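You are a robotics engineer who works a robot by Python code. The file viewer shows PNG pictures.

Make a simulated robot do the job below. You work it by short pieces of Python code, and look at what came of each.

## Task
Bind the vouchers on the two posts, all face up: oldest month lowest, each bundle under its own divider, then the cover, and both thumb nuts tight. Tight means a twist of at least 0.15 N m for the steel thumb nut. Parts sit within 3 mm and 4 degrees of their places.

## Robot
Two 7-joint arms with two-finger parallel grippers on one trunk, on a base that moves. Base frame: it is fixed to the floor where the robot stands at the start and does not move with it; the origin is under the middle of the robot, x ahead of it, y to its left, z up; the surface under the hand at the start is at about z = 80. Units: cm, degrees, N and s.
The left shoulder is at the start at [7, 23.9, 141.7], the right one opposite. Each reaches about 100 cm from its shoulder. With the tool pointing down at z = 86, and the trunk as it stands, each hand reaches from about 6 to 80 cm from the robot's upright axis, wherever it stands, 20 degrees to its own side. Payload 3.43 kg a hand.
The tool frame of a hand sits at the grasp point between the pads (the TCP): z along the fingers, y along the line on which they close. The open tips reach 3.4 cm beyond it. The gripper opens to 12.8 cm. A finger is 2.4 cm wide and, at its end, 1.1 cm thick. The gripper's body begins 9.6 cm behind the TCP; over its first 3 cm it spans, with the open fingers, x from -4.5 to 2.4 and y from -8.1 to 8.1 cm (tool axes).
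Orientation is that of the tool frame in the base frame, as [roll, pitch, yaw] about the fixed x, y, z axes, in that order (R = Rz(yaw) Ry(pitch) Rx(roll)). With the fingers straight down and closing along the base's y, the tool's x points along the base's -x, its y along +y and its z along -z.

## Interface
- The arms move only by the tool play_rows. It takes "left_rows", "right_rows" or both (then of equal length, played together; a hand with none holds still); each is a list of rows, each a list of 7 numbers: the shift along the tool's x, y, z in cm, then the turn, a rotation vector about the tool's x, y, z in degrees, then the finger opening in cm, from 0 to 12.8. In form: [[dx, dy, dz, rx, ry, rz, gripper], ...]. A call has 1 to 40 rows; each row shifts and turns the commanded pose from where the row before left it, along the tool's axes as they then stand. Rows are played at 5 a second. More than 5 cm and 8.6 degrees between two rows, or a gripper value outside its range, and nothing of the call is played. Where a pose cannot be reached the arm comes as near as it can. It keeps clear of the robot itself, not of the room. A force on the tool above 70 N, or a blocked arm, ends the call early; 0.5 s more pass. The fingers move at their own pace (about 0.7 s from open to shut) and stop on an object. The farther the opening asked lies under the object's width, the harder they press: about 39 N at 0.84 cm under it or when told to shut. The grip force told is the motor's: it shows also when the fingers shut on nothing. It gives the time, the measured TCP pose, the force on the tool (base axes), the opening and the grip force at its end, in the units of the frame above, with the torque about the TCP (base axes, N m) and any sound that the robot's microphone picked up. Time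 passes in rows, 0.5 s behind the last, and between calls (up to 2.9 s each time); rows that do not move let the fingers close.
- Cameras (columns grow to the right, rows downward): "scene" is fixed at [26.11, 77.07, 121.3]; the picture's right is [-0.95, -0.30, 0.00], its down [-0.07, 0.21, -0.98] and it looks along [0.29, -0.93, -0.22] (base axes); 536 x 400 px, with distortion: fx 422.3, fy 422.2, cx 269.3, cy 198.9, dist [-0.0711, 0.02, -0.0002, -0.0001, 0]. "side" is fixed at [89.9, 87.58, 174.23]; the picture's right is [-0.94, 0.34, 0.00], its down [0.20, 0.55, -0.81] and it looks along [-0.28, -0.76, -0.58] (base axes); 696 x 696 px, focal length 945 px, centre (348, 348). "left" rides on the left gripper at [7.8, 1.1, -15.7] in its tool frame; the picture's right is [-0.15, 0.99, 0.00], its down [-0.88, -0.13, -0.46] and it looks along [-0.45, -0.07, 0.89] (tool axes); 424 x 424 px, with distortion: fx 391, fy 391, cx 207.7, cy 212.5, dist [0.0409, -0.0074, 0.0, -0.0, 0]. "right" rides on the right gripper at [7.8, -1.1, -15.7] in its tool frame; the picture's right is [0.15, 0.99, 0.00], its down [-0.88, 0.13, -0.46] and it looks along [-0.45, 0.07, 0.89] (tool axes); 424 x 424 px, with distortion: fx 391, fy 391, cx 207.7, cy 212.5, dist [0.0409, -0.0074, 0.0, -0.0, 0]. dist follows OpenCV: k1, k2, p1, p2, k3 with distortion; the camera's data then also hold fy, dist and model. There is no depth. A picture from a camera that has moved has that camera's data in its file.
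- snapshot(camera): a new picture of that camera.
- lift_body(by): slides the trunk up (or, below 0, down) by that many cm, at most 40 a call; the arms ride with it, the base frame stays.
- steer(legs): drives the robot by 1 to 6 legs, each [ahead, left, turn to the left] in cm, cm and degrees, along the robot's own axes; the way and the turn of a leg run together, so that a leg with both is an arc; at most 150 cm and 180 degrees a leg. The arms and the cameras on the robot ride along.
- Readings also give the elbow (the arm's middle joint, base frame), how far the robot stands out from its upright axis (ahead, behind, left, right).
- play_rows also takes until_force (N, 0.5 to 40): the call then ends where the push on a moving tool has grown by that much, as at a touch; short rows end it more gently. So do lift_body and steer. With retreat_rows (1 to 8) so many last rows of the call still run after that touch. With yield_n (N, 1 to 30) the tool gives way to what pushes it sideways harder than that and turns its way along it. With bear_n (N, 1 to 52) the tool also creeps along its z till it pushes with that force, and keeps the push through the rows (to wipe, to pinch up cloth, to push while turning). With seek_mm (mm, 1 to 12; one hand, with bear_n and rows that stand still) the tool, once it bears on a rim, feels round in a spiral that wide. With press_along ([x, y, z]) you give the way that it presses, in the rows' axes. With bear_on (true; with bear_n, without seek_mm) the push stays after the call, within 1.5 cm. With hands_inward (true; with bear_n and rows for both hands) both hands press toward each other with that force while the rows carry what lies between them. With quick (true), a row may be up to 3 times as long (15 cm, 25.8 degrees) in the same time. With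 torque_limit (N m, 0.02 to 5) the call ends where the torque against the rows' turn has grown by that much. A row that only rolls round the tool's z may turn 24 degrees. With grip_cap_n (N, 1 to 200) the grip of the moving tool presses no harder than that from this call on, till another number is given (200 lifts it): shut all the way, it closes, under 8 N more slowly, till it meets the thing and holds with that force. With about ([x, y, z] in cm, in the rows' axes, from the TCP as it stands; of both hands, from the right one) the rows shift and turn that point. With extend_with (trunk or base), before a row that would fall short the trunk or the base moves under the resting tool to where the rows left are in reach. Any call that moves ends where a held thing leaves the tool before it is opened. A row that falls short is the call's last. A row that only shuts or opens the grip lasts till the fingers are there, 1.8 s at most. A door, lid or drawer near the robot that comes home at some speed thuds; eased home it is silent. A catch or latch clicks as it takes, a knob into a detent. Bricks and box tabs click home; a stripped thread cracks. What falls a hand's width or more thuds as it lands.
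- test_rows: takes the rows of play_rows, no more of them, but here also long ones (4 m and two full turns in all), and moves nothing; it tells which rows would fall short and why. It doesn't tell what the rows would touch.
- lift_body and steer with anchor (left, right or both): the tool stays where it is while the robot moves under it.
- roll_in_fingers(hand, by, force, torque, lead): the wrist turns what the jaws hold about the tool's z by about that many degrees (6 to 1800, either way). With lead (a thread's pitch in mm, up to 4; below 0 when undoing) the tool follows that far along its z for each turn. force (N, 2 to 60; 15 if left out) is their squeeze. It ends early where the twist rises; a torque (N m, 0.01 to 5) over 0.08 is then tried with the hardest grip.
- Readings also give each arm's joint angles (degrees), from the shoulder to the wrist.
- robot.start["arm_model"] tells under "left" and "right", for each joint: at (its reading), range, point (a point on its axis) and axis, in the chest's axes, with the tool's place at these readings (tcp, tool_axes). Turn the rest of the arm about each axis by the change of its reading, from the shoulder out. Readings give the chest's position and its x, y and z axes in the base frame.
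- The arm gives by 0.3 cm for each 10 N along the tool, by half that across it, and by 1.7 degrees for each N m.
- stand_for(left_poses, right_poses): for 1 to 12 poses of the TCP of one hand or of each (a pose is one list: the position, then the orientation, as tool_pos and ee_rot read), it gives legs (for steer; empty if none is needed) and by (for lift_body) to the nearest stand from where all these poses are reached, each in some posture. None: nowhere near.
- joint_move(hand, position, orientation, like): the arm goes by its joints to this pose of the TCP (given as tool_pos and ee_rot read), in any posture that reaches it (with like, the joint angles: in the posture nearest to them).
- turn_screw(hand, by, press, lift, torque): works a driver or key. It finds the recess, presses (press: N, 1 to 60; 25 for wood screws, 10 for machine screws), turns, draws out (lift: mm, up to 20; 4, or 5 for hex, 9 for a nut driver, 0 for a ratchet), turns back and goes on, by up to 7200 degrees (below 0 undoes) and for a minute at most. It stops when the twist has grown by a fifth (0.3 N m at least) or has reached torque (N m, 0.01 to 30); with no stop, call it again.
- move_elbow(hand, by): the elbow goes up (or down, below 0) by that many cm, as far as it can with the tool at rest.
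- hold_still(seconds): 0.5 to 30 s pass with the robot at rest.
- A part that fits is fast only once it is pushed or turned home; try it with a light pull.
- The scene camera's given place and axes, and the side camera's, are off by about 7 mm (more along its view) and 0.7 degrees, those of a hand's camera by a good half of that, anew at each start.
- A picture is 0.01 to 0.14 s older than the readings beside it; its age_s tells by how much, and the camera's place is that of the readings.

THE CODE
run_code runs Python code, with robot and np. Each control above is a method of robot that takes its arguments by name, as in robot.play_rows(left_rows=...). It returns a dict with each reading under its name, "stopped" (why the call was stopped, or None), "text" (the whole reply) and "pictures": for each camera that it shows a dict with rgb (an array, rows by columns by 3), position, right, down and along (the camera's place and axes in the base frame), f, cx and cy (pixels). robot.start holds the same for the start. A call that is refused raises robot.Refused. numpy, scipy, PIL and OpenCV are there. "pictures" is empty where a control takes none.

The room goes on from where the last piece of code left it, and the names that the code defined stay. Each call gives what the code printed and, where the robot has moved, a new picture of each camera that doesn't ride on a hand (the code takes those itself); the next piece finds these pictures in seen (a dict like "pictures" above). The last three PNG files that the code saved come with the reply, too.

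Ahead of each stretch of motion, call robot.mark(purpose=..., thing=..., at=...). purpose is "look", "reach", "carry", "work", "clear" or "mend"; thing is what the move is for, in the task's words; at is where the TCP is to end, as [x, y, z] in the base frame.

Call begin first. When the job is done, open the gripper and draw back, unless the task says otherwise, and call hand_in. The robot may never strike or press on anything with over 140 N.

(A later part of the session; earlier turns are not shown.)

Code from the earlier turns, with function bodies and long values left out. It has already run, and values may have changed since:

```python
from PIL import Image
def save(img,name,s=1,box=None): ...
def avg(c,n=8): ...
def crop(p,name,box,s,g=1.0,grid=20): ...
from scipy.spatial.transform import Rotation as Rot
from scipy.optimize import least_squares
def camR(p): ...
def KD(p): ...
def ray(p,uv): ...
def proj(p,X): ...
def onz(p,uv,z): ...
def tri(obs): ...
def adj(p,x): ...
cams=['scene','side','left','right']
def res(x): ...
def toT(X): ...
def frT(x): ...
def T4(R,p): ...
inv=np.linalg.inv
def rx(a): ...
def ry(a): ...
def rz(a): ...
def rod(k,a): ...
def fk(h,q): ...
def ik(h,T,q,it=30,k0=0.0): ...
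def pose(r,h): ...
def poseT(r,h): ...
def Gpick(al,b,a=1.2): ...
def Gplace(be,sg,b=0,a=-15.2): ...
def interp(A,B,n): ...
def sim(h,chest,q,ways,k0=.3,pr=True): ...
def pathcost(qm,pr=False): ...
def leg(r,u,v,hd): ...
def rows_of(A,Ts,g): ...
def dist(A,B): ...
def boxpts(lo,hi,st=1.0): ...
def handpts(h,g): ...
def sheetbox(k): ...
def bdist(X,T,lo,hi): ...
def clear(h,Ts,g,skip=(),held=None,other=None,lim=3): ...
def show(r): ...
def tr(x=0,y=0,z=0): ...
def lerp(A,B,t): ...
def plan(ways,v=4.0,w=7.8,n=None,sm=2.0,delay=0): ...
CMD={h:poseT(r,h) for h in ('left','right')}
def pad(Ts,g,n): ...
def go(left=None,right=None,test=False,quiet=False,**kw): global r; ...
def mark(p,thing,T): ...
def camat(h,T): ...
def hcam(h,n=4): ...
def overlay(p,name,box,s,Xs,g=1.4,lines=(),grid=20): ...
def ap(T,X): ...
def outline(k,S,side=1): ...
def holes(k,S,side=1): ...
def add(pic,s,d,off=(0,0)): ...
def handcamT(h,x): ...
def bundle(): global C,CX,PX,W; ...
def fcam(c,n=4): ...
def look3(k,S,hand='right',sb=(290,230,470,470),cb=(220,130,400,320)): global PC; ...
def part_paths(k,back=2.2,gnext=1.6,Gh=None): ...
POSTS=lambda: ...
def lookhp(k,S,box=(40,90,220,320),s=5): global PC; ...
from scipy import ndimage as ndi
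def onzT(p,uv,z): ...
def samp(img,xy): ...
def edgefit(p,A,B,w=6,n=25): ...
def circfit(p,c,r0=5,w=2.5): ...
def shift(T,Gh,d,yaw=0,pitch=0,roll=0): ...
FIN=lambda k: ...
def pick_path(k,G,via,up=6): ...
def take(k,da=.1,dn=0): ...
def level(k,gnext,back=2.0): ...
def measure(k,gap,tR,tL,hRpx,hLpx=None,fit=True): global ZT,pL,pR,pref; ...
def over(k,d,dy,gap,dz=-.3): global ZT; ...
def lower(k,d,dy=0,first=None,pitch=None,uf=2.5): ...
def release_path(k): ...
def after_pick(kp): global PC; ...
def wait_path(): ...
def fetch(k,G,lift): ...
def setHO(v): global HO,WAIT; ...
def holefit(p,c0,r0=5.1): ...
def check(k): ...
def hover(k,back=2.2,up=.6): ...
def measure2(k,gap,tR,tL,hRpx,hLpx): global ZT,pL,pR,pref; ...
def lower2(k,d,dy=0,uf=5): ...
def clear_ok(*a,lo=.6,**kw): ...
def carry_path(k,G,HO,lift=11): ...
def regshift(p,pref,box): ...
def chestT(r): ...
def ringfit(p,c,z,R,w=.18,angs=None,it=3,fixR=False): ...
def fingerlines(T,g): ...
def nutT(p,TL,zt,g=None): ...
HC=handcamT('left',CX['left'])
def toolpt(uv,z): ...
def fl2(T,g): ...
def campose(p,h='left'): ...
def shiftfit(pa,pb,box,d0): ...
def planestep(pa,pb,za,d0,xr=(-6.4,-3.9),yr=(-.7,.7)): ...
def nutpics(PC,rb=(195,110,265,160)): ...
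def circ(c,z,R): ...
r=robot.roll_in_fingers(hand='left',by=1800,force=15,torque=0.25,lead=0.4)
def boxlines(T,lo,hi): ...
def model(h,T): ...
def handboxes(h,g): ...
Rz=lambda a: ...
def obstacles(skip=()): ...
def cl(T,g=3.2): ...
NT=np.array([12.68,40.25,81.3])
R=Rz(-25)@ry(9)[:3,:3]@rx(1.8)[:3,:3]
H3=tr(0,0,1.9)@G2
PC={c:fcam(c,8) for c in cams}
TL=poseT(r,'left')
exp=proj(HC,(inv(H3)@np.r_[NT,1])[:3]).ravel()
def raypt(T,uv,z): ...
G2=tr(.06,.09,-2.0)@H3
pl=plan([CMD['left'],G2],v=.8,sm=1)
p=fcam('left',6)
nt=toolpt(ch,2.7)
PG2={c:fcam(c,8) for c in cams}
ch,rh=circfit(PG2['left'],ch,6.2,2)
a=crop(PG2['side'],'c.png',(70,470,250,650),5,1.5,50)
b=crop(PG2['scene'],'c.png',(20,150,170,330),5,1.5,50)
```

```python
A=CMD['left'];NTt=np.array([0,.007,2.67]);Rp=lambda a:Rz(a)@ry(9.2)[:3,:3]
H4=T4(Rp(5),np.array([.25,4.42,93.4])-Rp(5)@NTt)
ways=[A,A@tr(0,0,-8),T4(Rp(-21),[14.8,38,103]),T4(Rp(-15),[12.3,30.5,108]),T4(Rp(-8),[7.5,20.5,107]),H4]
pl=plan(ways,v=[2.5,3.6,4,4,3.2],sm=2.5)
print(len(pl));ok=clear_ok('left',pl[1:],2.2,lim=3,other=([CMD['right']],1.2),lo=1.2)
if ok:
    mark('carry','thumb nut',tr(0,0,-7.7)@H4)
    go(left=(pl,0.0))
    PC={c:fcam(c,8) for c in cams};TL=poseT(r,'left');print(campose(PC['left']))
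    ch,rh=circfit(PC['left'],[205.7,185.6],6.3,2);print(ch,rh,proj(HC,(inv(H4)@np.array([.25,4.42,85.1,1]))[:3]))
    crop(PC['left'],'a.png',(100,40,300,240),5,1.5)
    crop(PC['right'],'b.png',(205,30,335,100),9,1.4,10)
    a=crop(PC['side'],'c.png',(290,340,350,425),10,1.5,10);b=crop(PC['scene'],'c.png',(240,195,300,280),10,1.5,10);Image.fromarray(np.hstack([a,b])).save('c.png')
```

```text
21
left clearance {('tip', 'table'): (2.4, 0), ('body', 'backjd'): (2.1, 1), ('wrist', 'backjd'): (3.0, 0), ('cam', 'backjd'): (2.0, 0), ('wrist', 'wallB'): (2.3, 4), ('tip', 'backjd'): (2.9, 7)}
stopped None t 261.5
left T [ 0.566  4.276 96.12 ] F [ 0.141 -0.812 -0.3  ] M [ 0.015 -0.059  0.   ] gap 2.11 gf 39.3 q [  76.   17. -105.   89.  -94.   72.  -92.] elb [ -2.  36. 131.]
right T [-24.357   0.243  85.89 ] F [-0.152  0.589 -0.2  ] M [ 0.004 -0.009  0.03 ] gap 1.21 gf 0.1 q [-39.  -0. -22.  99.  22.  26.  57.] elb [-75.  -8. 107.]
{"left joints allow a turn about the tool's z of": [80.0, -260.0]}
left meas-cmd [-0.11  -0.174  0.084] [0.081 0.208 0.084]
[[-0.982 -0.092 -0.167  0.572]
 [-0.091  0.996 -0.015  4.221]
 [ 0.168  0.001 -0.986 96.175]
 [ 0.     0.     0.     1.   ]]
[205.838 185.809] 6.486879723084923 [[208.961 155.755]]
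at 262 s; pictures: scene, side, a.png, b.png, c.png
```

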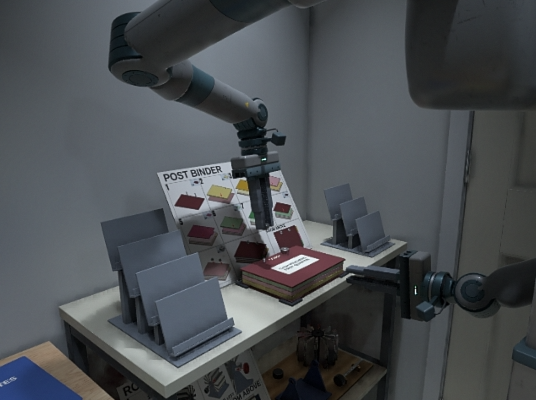

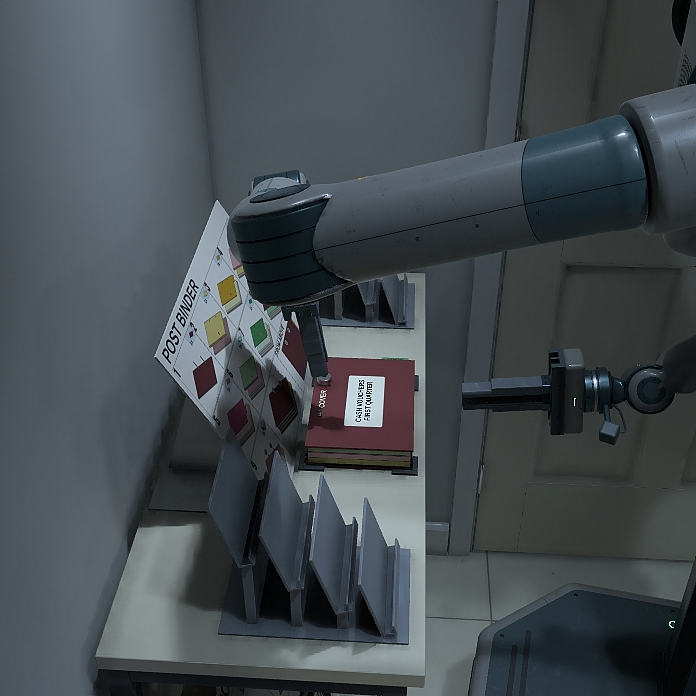

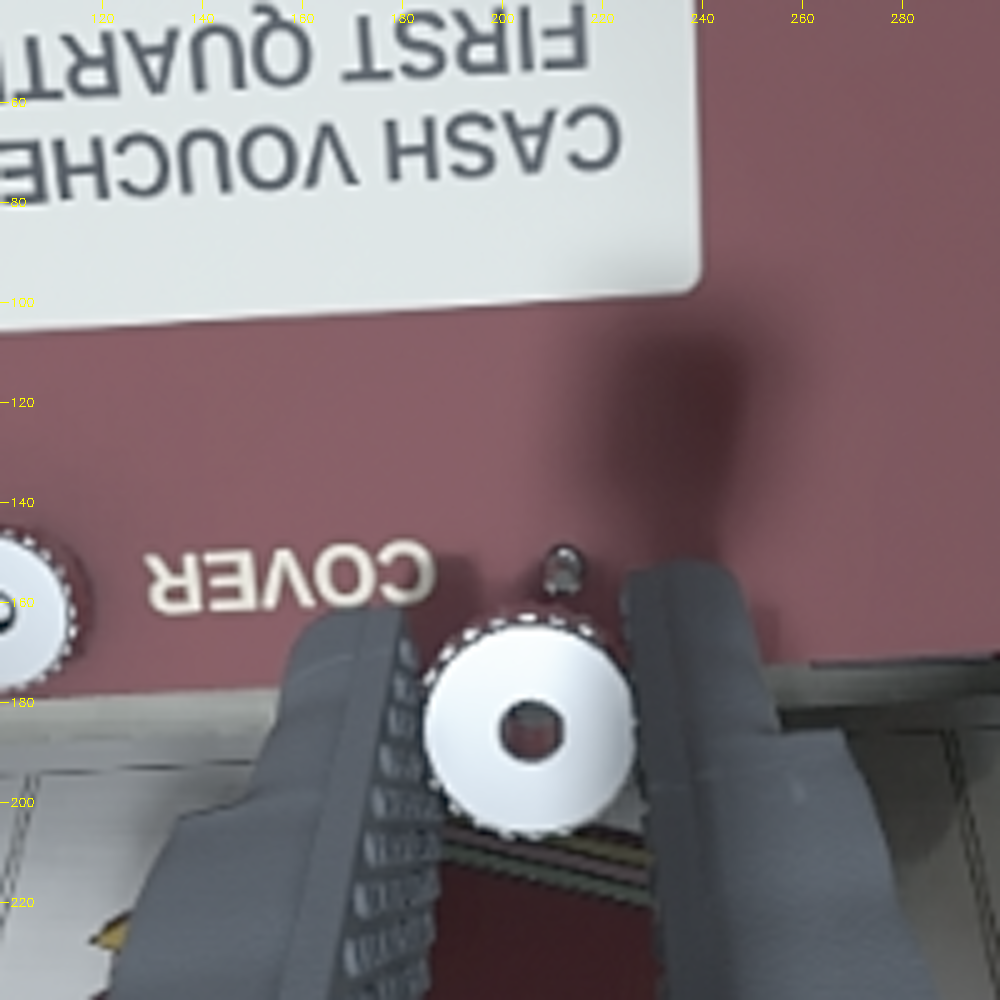

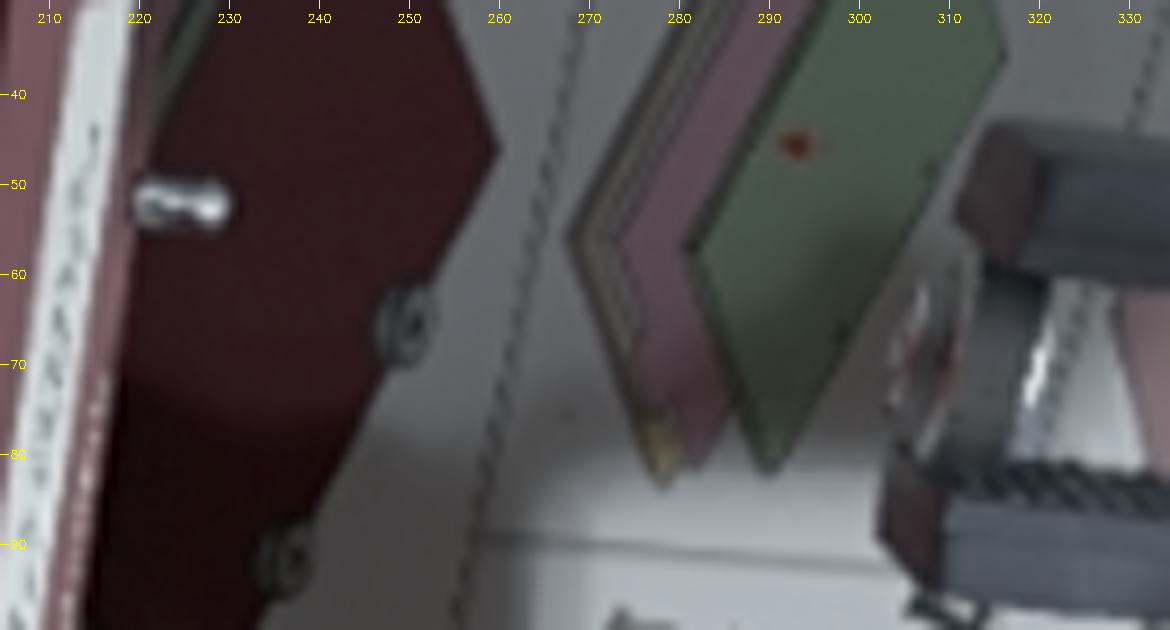

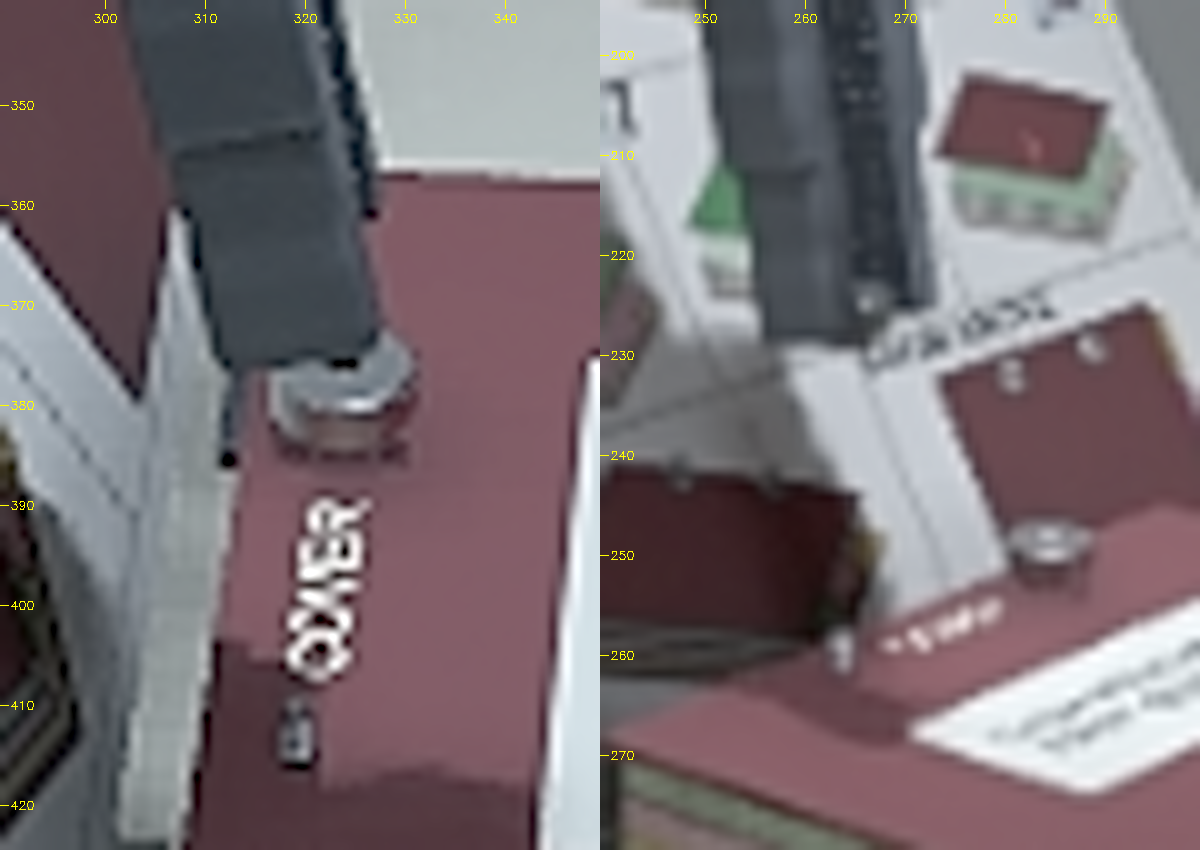

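```python
PH2=PC;p=PH2['left']
TH2=lerp(TL,campose(p),.5)
ct,rt=circfit(p,[212,155],2.2,1.0);cb,rb=circfit(p,[212.2,153.3],4.4,1.5);print(ct,rt,cb,rb)
crop(p,'a.png',(197,140,229,172),26,1.3,5)
nh=(TH2@np.r_[toolpt(ch,2.67),1])[:3];print('nut',nh,'tip',raypt(TH2,ct,85.1),'base',raypt(TH2,cb,84.3))
print(proj(PH2['right'],frT(np.array([nh,raypt(TH2,ct,85.1)]))))
```

```text
[212.358 155.395] 2.1745663550762058 [211.524 153.616] 4.142604348687032
nut [ 0.143  4.228 93.512] tip [ 0.087  4.46  85.1  ] base [ 0.092  4.391 84.3  ]
[[318.793  72.142]
 [232.375  54.585]]
at 262 s; pictures: a.png
```

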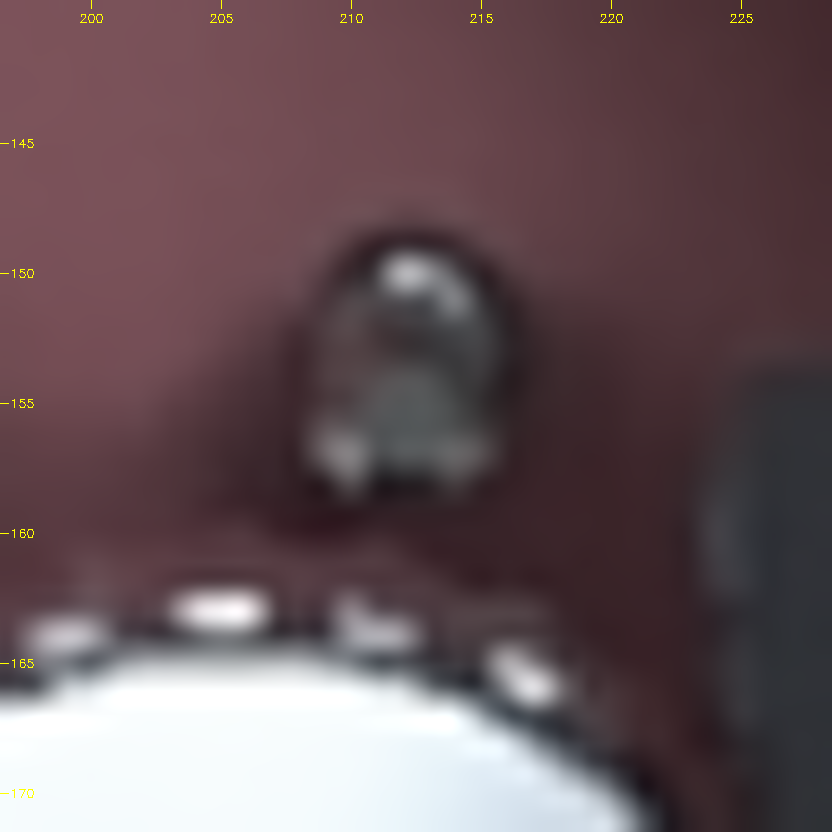

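```python
PT2=raypt(TH2,[212.2,155.4],85.1);chN2=ch
A=CMD['left'];D3=tr(-.055,.22,-6.7)@A
pl=plan([A,tr(-.055,.22,-5)@A,D3],v=[1.7,.8],sm=1.3)
go(left=(pl,0.0))
PC={c:fcam(c,8) for c in cams};TL=poseT(r,'left')
def track(pb,T0,pa=PH2['left'],Ta=TH2,z=84.15):
    """hand pose for picture pb, in the frame of the hover picture, from the cover's print"""
    X=np.stack(np.meshgrid(np.arange(-8.5,-3,.06),np.arange(-4.5,7,.06)),-1).reshape(-1,2);X=np.c_[X,np.full(len(X),z),np.ones(len(X))]
    uv=lambda T,X:proj(HC,(X@inv(T).T)[:,:3])
    u=uv(T0,X);X=X[(u>10).all(1)&(u<414).all(1)]
    mk=lambda x:T4(Rot.from_rotvec(x[3:6],degrees=True).as_matrix()@T0[:3,:3],T0[:3,3]+x[:3])
    x=np.r_[np.zeros(6),1,0]
    for sg in (3,1):
        fa=ndi.gaussian_filter(pa['f32'],(sg*.75,sg*.75,0));fb=ndi.gaussian_filter(pb['f32'],(sg,sg,0));Av=samp(fa,uv(Ta,X))[:,1]
        f=least_squares(lambda x:np.r_[samp(fb,uv(mk(x),X))[:,1]*x[6]+x[7]-Av,x[3:6]*150],x,x_scale=[.05]*3+[.1]*3+[.1,5]);x=f.x
    return mk(x),x,np.sqrt(np.mean(f.fun**2))
Tt,x,e=track(PC['left'],lerp(TL,campose(PC['left']),.5));print(x,e)
ch,rh=circfit(PC['left'],chN2,6.3,2);nh=(Tt@np.r_[toolpt(ch,2.67),1])[:3];print(ch,'nut',nh,'post',PT2,PT2-nh)
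crop(PC['right'],'b.png',(210,30,265,82),18,1.4,5)
a=crop(PC['side'],'c.png',(290,360,350,425),12,1.5,10);b=crop(PC['scene'],'c.png',(240,215,300,280),12,1.5,10);Image.fromarray(np.hstack([a,b])).save('c.png')
```

```text
stopped None t 263.4
left T [ 0.517  4.56  89.42 ] F [-0.547  0.742 -0.7  ] M [-0.004  0.009  0.01 ] gap 2.11 gf 38.9 q [  71.   15. -107.   82.  -98.   67.  -95.] elb [ -3.  35. 127.]
right T [-24.361   0.252  85.89 ] F [0.498 0.111 0.2  ] M [ 0.031  0.003 -0.05 ] gap 1.21 gf 0.1 q [-39.  -0. -22.  99.  22.  26.  57.] elb [-75.  -8. 107.]
{"left joints allow a turn about the tool's z of": [70.0, -270.0]}
left meas-cmd [-0.104 -0.11   0.084] [-0.081 -0.208  0.216]
[ 0.014  0.077 -0.099  0.004 -0.    -0.091  0.976 11.118] 9.804338674696599
[205.857 185.851] nut [ 0.17   4.621 86.772] post [ 0.086  4.449 85.1  ] [-0.083 -0.172 -1.672]
at 263 s; pictures: scene, side, b.png, c.png
```

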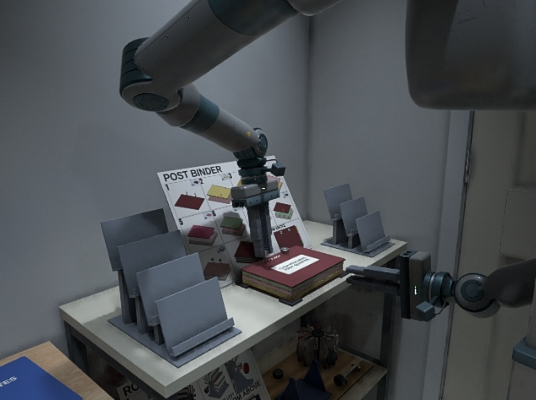

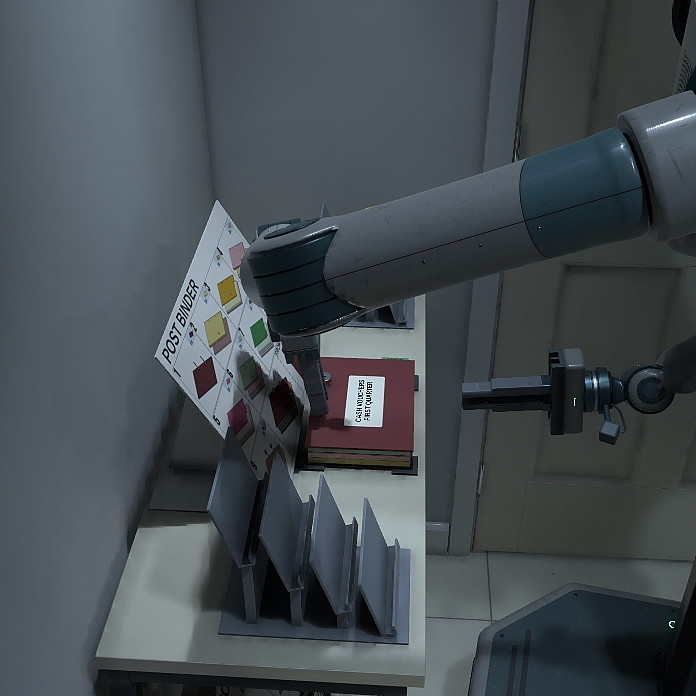

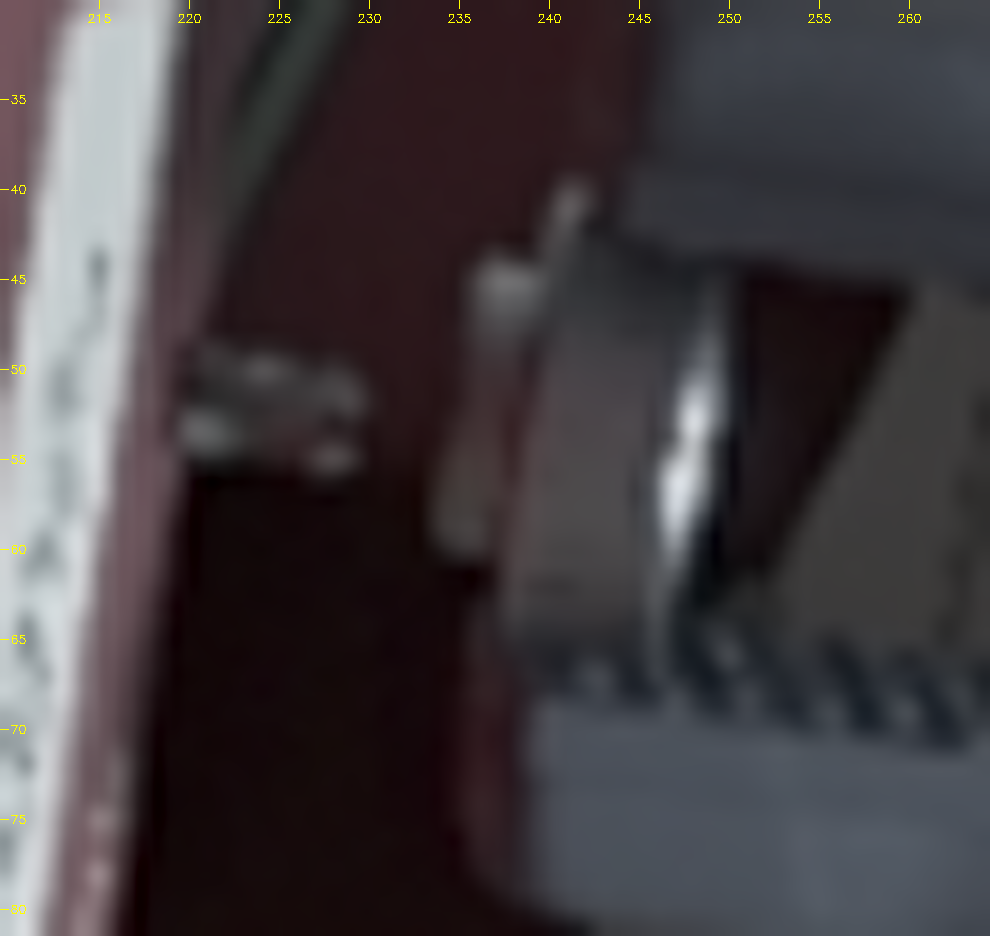

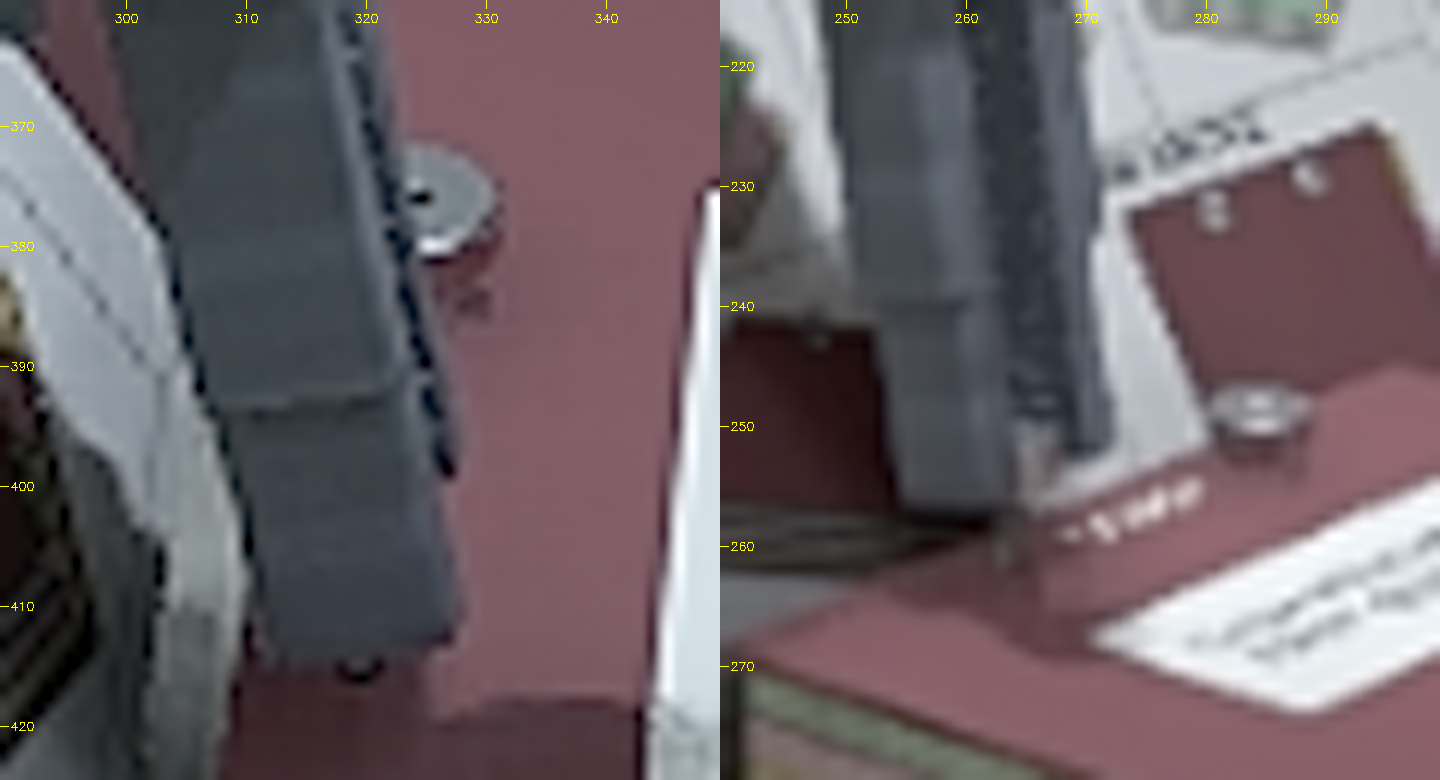

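```python
A=CMD['left'];D4=tr(-.07,-.19,-.25)@A
go(left=([tr(-.07,-.19,-.1)@A,D4],0.0))
def chk():
    global PC,TL,Tt,ch,nh
    PC={c:fcam(c,8) for c in cams};TL=poseT(r,'left')
    Tt,x,e=track(PC['left'],lerp(TL,campose(PC['left']),.5));print(x,e)
    ch,rh=circfit(PC['left'],chN2,6.3,2);nh=(Tt@np.r_[toolpt(ch,2.67),1])[:3];print(ch,'nut',nh,'post',PT2,PT2-nh)
    crop(PC['right'],'b.png',(210,30,265,82),18,1.4,5);crop(PC['left'],'a.png',(160,140,250,225),9,1.3,10)
chk()
```

```text
stopped None t 264.1
left T [ 0.429  4.511 89.27 ] F [ 0.589  0.152 -0.4  ] M [-0.014 -0.017  0.01 ] gap 2.11 gf 38.7 q [  70.   15. -107.   82.  -98.   67.  -95.] elb [ -3.  35. 127.]
right T [-24.357   0.243  85.89 ] F [-0.731 -0.324  0.7  ] M [ 0.021 -0.023 -0.01 ] gap 1.21 gf 0.0 q [-39.  -0. -22.  99.  22.  26.  57.] elb [-75.  -8. 107.]
{"left joints allow a turn about the tool's z of": [70.0, -270.0]}
left meas-cmd [-0.122  0.03   0.184] [-0.081 -0.208  0.216]
[ 0.049  0.046 -0.092  0.029  0.026 -0.154  0.969 13.456] 11.543899053882084
[205.833 185.823] nut [ 0.12   4.447 86.545] post [ 0.086  4.449 85.1  ] [-0.034  0.002 -1.445]
at 264 s; pictures: scene, side, b.png, a.png
```

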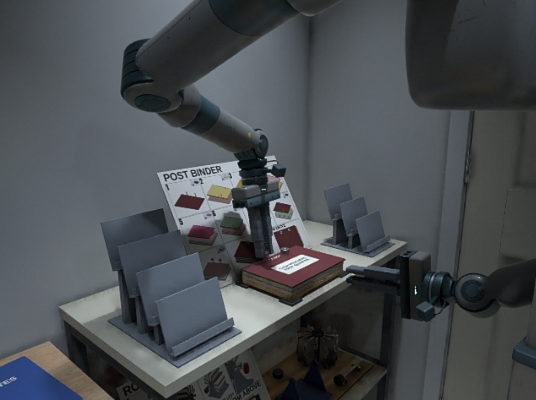

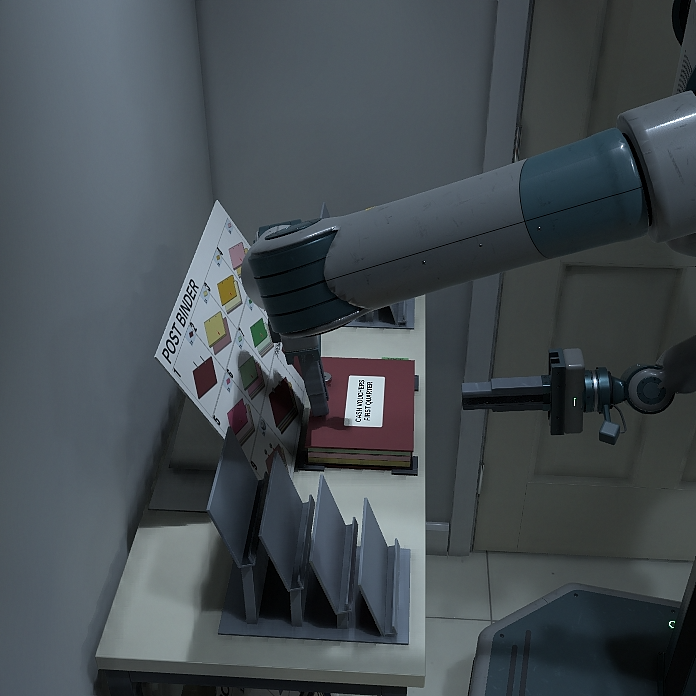

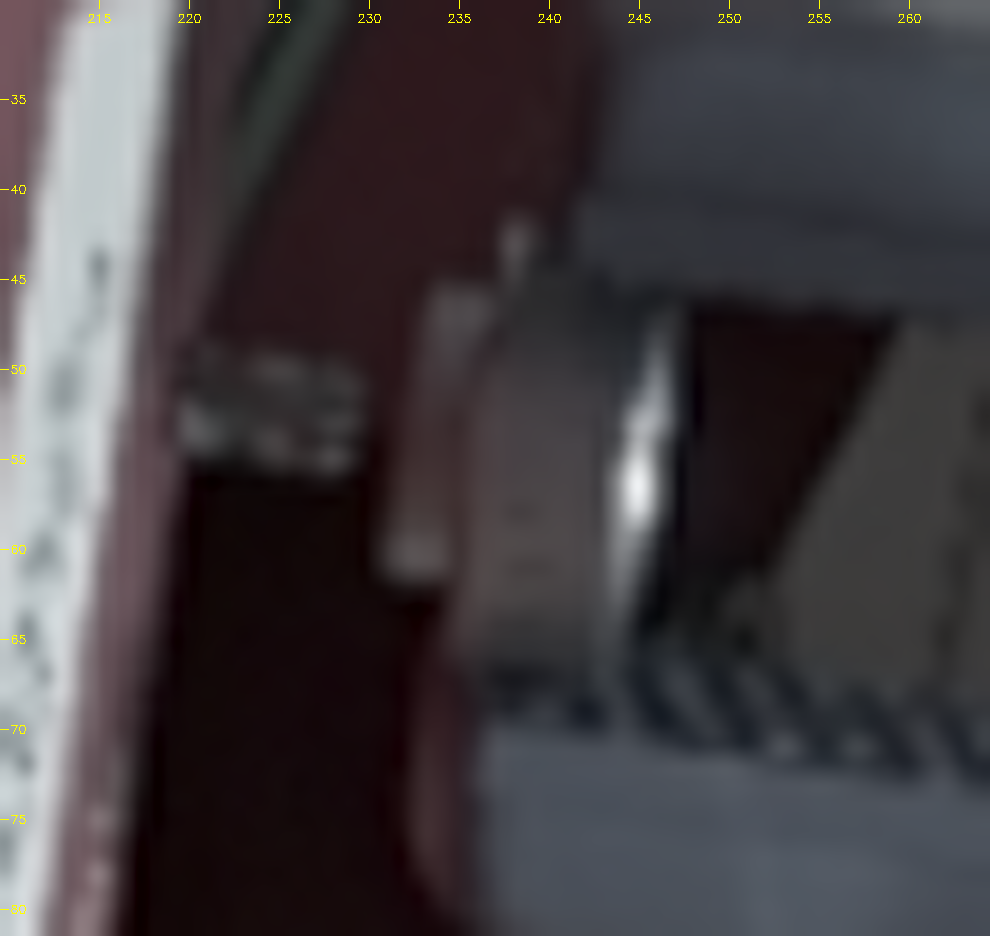

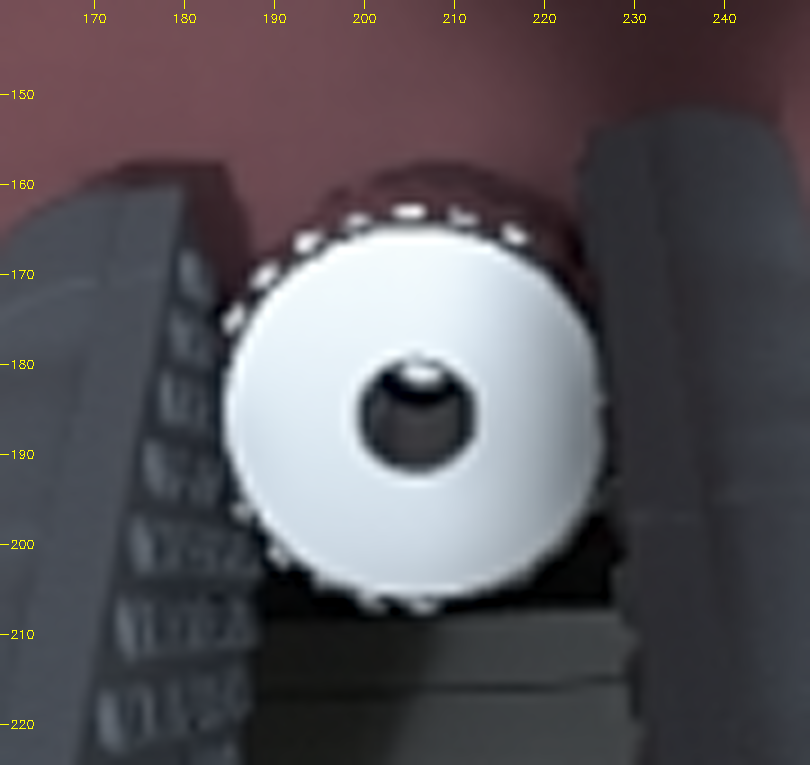

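```python
A=CMD['left'];D5=tr(-.04,-.02,-1.12)@A
go(left=([lerp(A,D5,(i+1)/8) for i in range(8)],0.0),until_force=2.5)
chk()
```

```text
stopped stopped in row 6 (left hand): the force on the tool changed by as much as was asked; the commanded pose now lies on the row's line, as far along as the tool got t 265.8
left T [ 0.421  4.431 88.72 ] F [ 2.162 -0.683 -1.1  ] M [-0.028 -0.111  0.   ] gap 2.11 gf 39.2 q [  70.   15. -107.   82.  -98.   67.  -95.] elb [ -3.  34. 127.]
right T [-24.335   0.242  85.89 ] F [-0.294  0.417 -0.4  ] M [-0.03   0.019  0.   ] gap 1.21 gf 0.0 q [-39.  -0. -22.  99.  22.  26.  57.] elb [-75.  -8. 107.]
{"left joints allow a turn about the tool's z of": [70.0, -270.0], 'stopped in row 6 (left hand)': "the force on the tool changed by as much as was asked; the commanded pose now lies on the row's line, as far along as the tool got"}
left meas-cmd [-0.09  -0.03   0.754] [-0.072 -0.308  0.216]
[ 0.017  0.056 -0.042 -0.007 -0.016 -0.14   0.94  16.318] 13.552993126369067
[205.829 185.854] nut [ 0.082  4.45  86.105] post [ 0.086  4.449 85.1  ] [ 0.004 -0.001 -1.005]
at 266 s; pictures: scene, side, b.png, a.png
```

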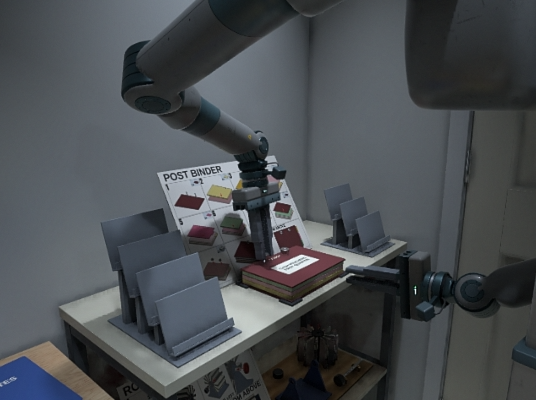

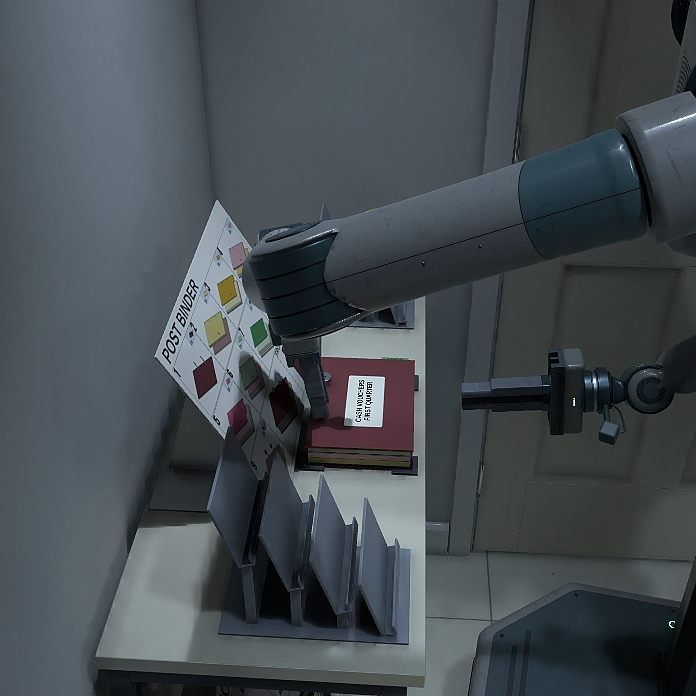

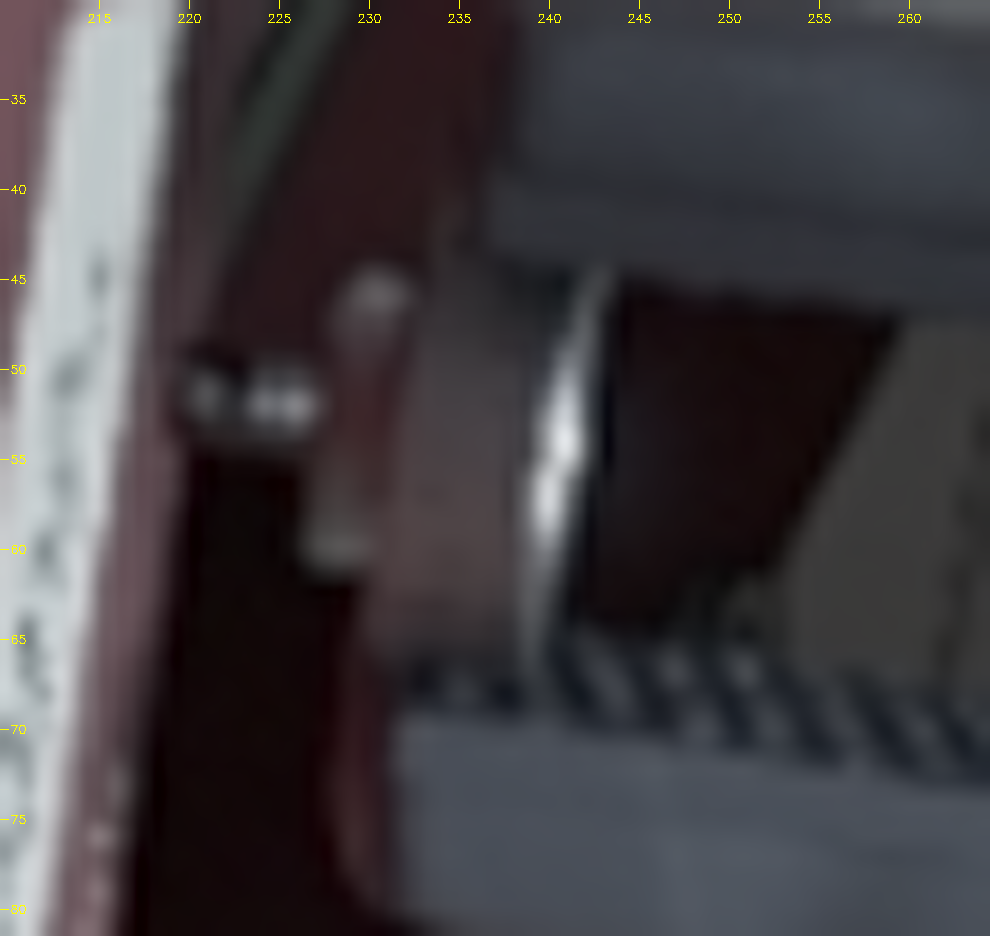

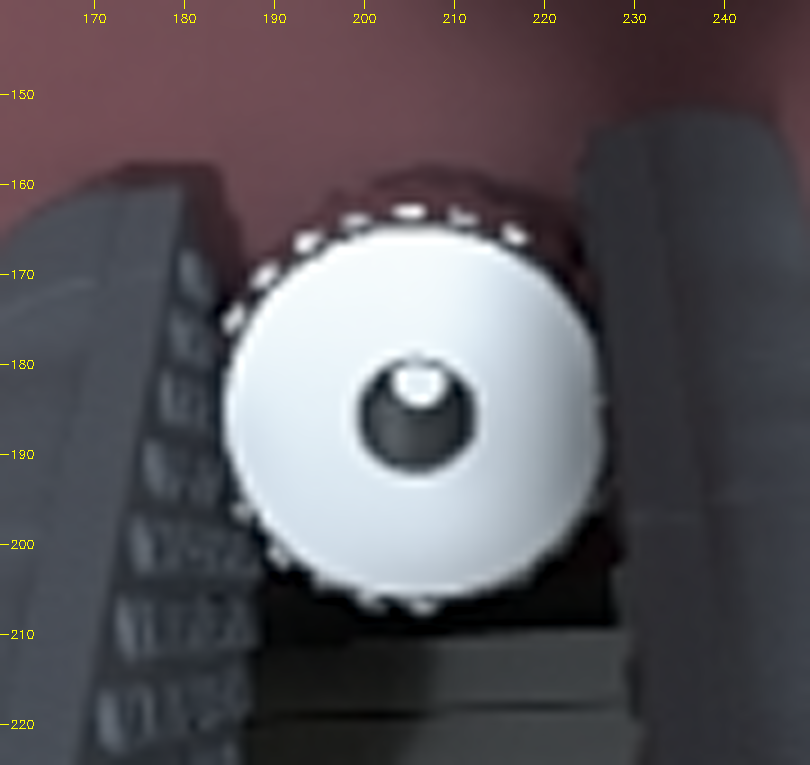

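```python
A=CMD['left']
go(left=([tr(.06,-.015,-d)@A for d in (.1,.22,.34,.46,.58)],0.0),until_force=4.5)
chk()
```

```text
stopped stopped in row 5 (left hand): the force on the tool changed by as much as was asked; the commanded pose now lies on the row's line, as far along as the tool got t 267.7
left T [ 0.535  4.568 88.29 ] F [ 2.213 -0.551 -0.8  ] M [ 0.048 -0.034  0.01 ] gap 2.11 gf 38.9 q [  70.   15. -107.   81.  -98.   67.  -96.] elb [ -3.  34. 126.]
right T [-24.348   0.247  85.89 ] F [ 0.223 -0.01   0.2  ] M [ 0.022 -0.001  0.04 ] gap 1.21 gf 0.1 q [-39.  -0. -22.  99.  22.  26.  57.] elb [-75.  -8. 107.]
{"left joints allow a turn about the tool's z of": [70.0, -270.0], 'stopped in row 5 (left hand)': "the force on the tool changed by as much as was asked; the commanded pose now lies on the row's line, as far along as the tool got"}
left meas-cmd [0.054 0.153 0.15 ] [0. 0. 0.]
[-0.028 -0.055 -0.03   0.03   0.017 -0.192  0.931 16.327] 13.502757203104672
[205.787 185.874] nut [ 0.149  4.429 85.601] post [ 0.086  4.449 85.1  ] [-0.062  0.02  -0.501]
at 268 s; pictures: scene, side, b.png, a.png
```

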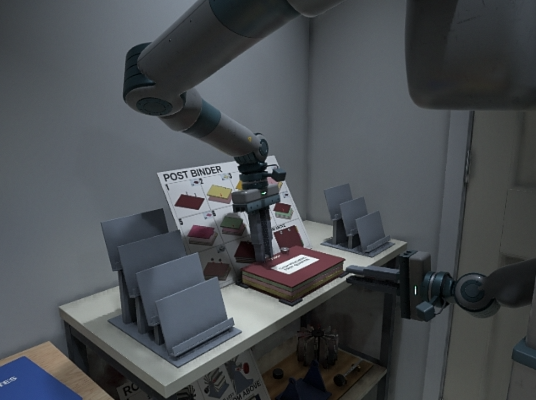

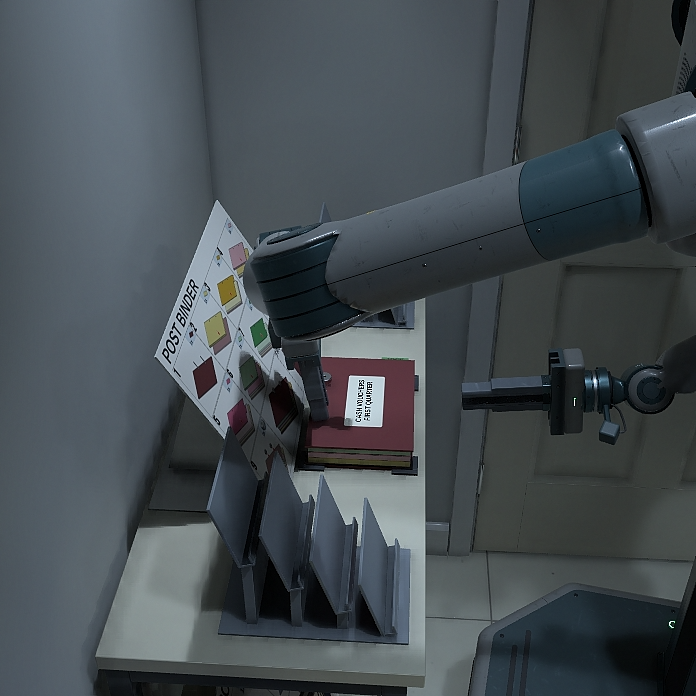

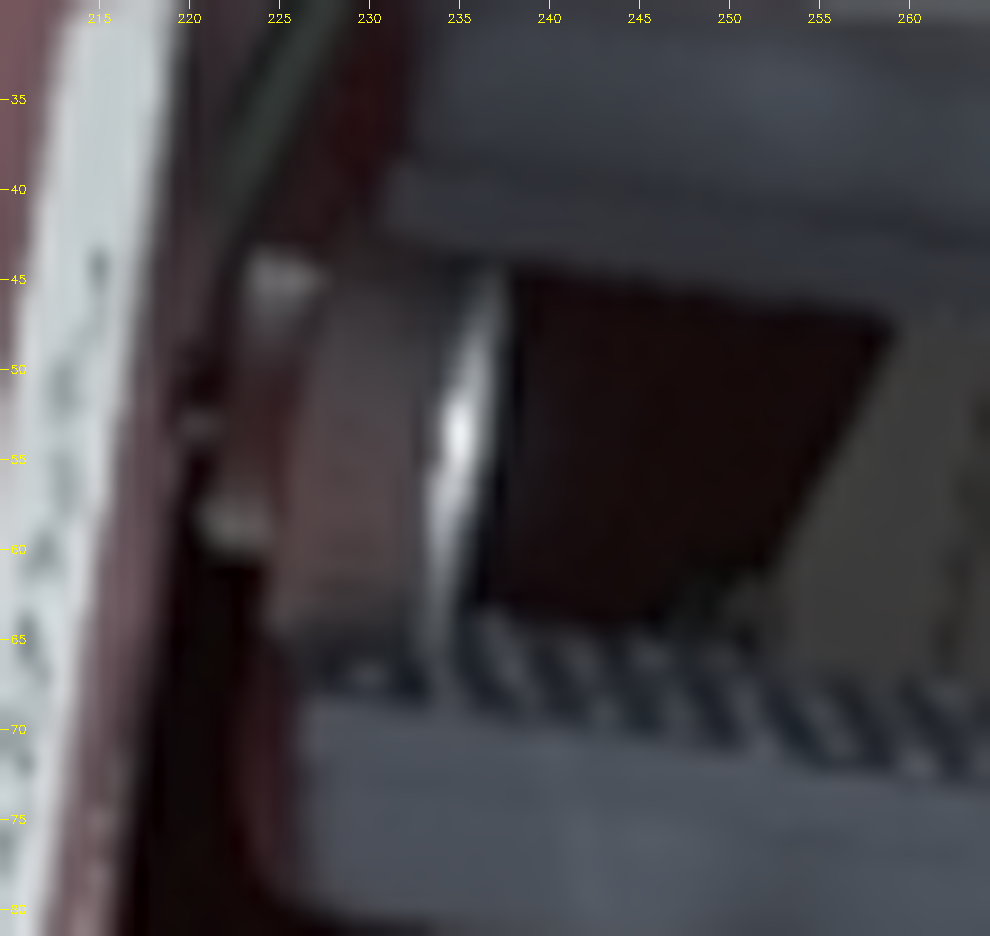

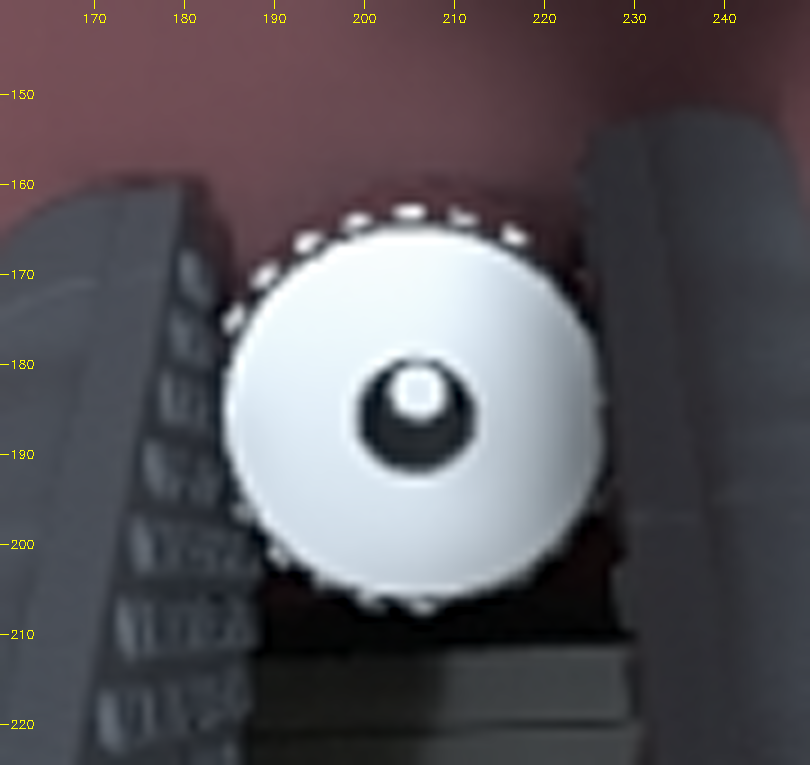

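```python
A=CMD['left'];Nw=(A@np.r_[toolpt(ch,2.67),1])[:3]+[.02,-.005,0]
U=T4(Rz(5),Nw+[0,0,2.42])
mark('work','thumb nut',U)
pl=[A]+plan([A,U],v=1,w=2.5,sm=1)
go(left=(pl,3.2))
PC={c:fcam(c,8) for c in cams};print(poseT(r,'left'),campose(PC['left']))
ch,rh=circfit(PC['left'],[205.6,187.5],6.3,2.5);print(ch,rh,toolpt(ch,2.42))
crop(PC['right'],'b.png',(210,22,265,87),15,1.4,5);crop(PC['left'],'a.png',(155,140,255,225),9,1.3,10)
```

```text
stopped None t 269.8
left T [ 0.166  4.339 88.   ] F [ 0.375 -0.599  0.2  ] M [-0.019 -0.03  -0.02 ] gap 3.19 gf 0.0 q [  71.   15. -110.   88. -109.   66.  -85.] elb [ -3.  34. 127.]
right T [-24.357   0.243  85.89 ] F [-0.457 -0.203  0.1  ] M [-0.013  0.005 -0.03 ] gap 1.21 gf 0.1 q [-39.  -0. -22.  99.  22.  26.  57.] elb [-75.  -8. 107.]
{"left joints allow a turn about the tool's z of": [90.0, -300.0]}
left meas-cmd [ 0.005 -0.195 -0.069] [-0.052  0.598 -0.   ]
[[-0.996 -0.087 -0.01   0.166]
 [-0.087  0.996 -0.001  4.339]
 [ 0.01   0.    -1.    88.   ]
 [ 0.     0.     0.     1.   ]] [[-0.996 -0.091 -0.014  0.285]
 [-0.091  0.996  0.     4.271]
 [ 0.013  0.002 -1.    88.121]
 [ 0.     0.     0.     1.   ]]
[206.995 186.55 ] 6.2279234208772385 [0.045 0.082 2.42 ]
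at 270 s; pictures: scene, side, b.png, a.png
```

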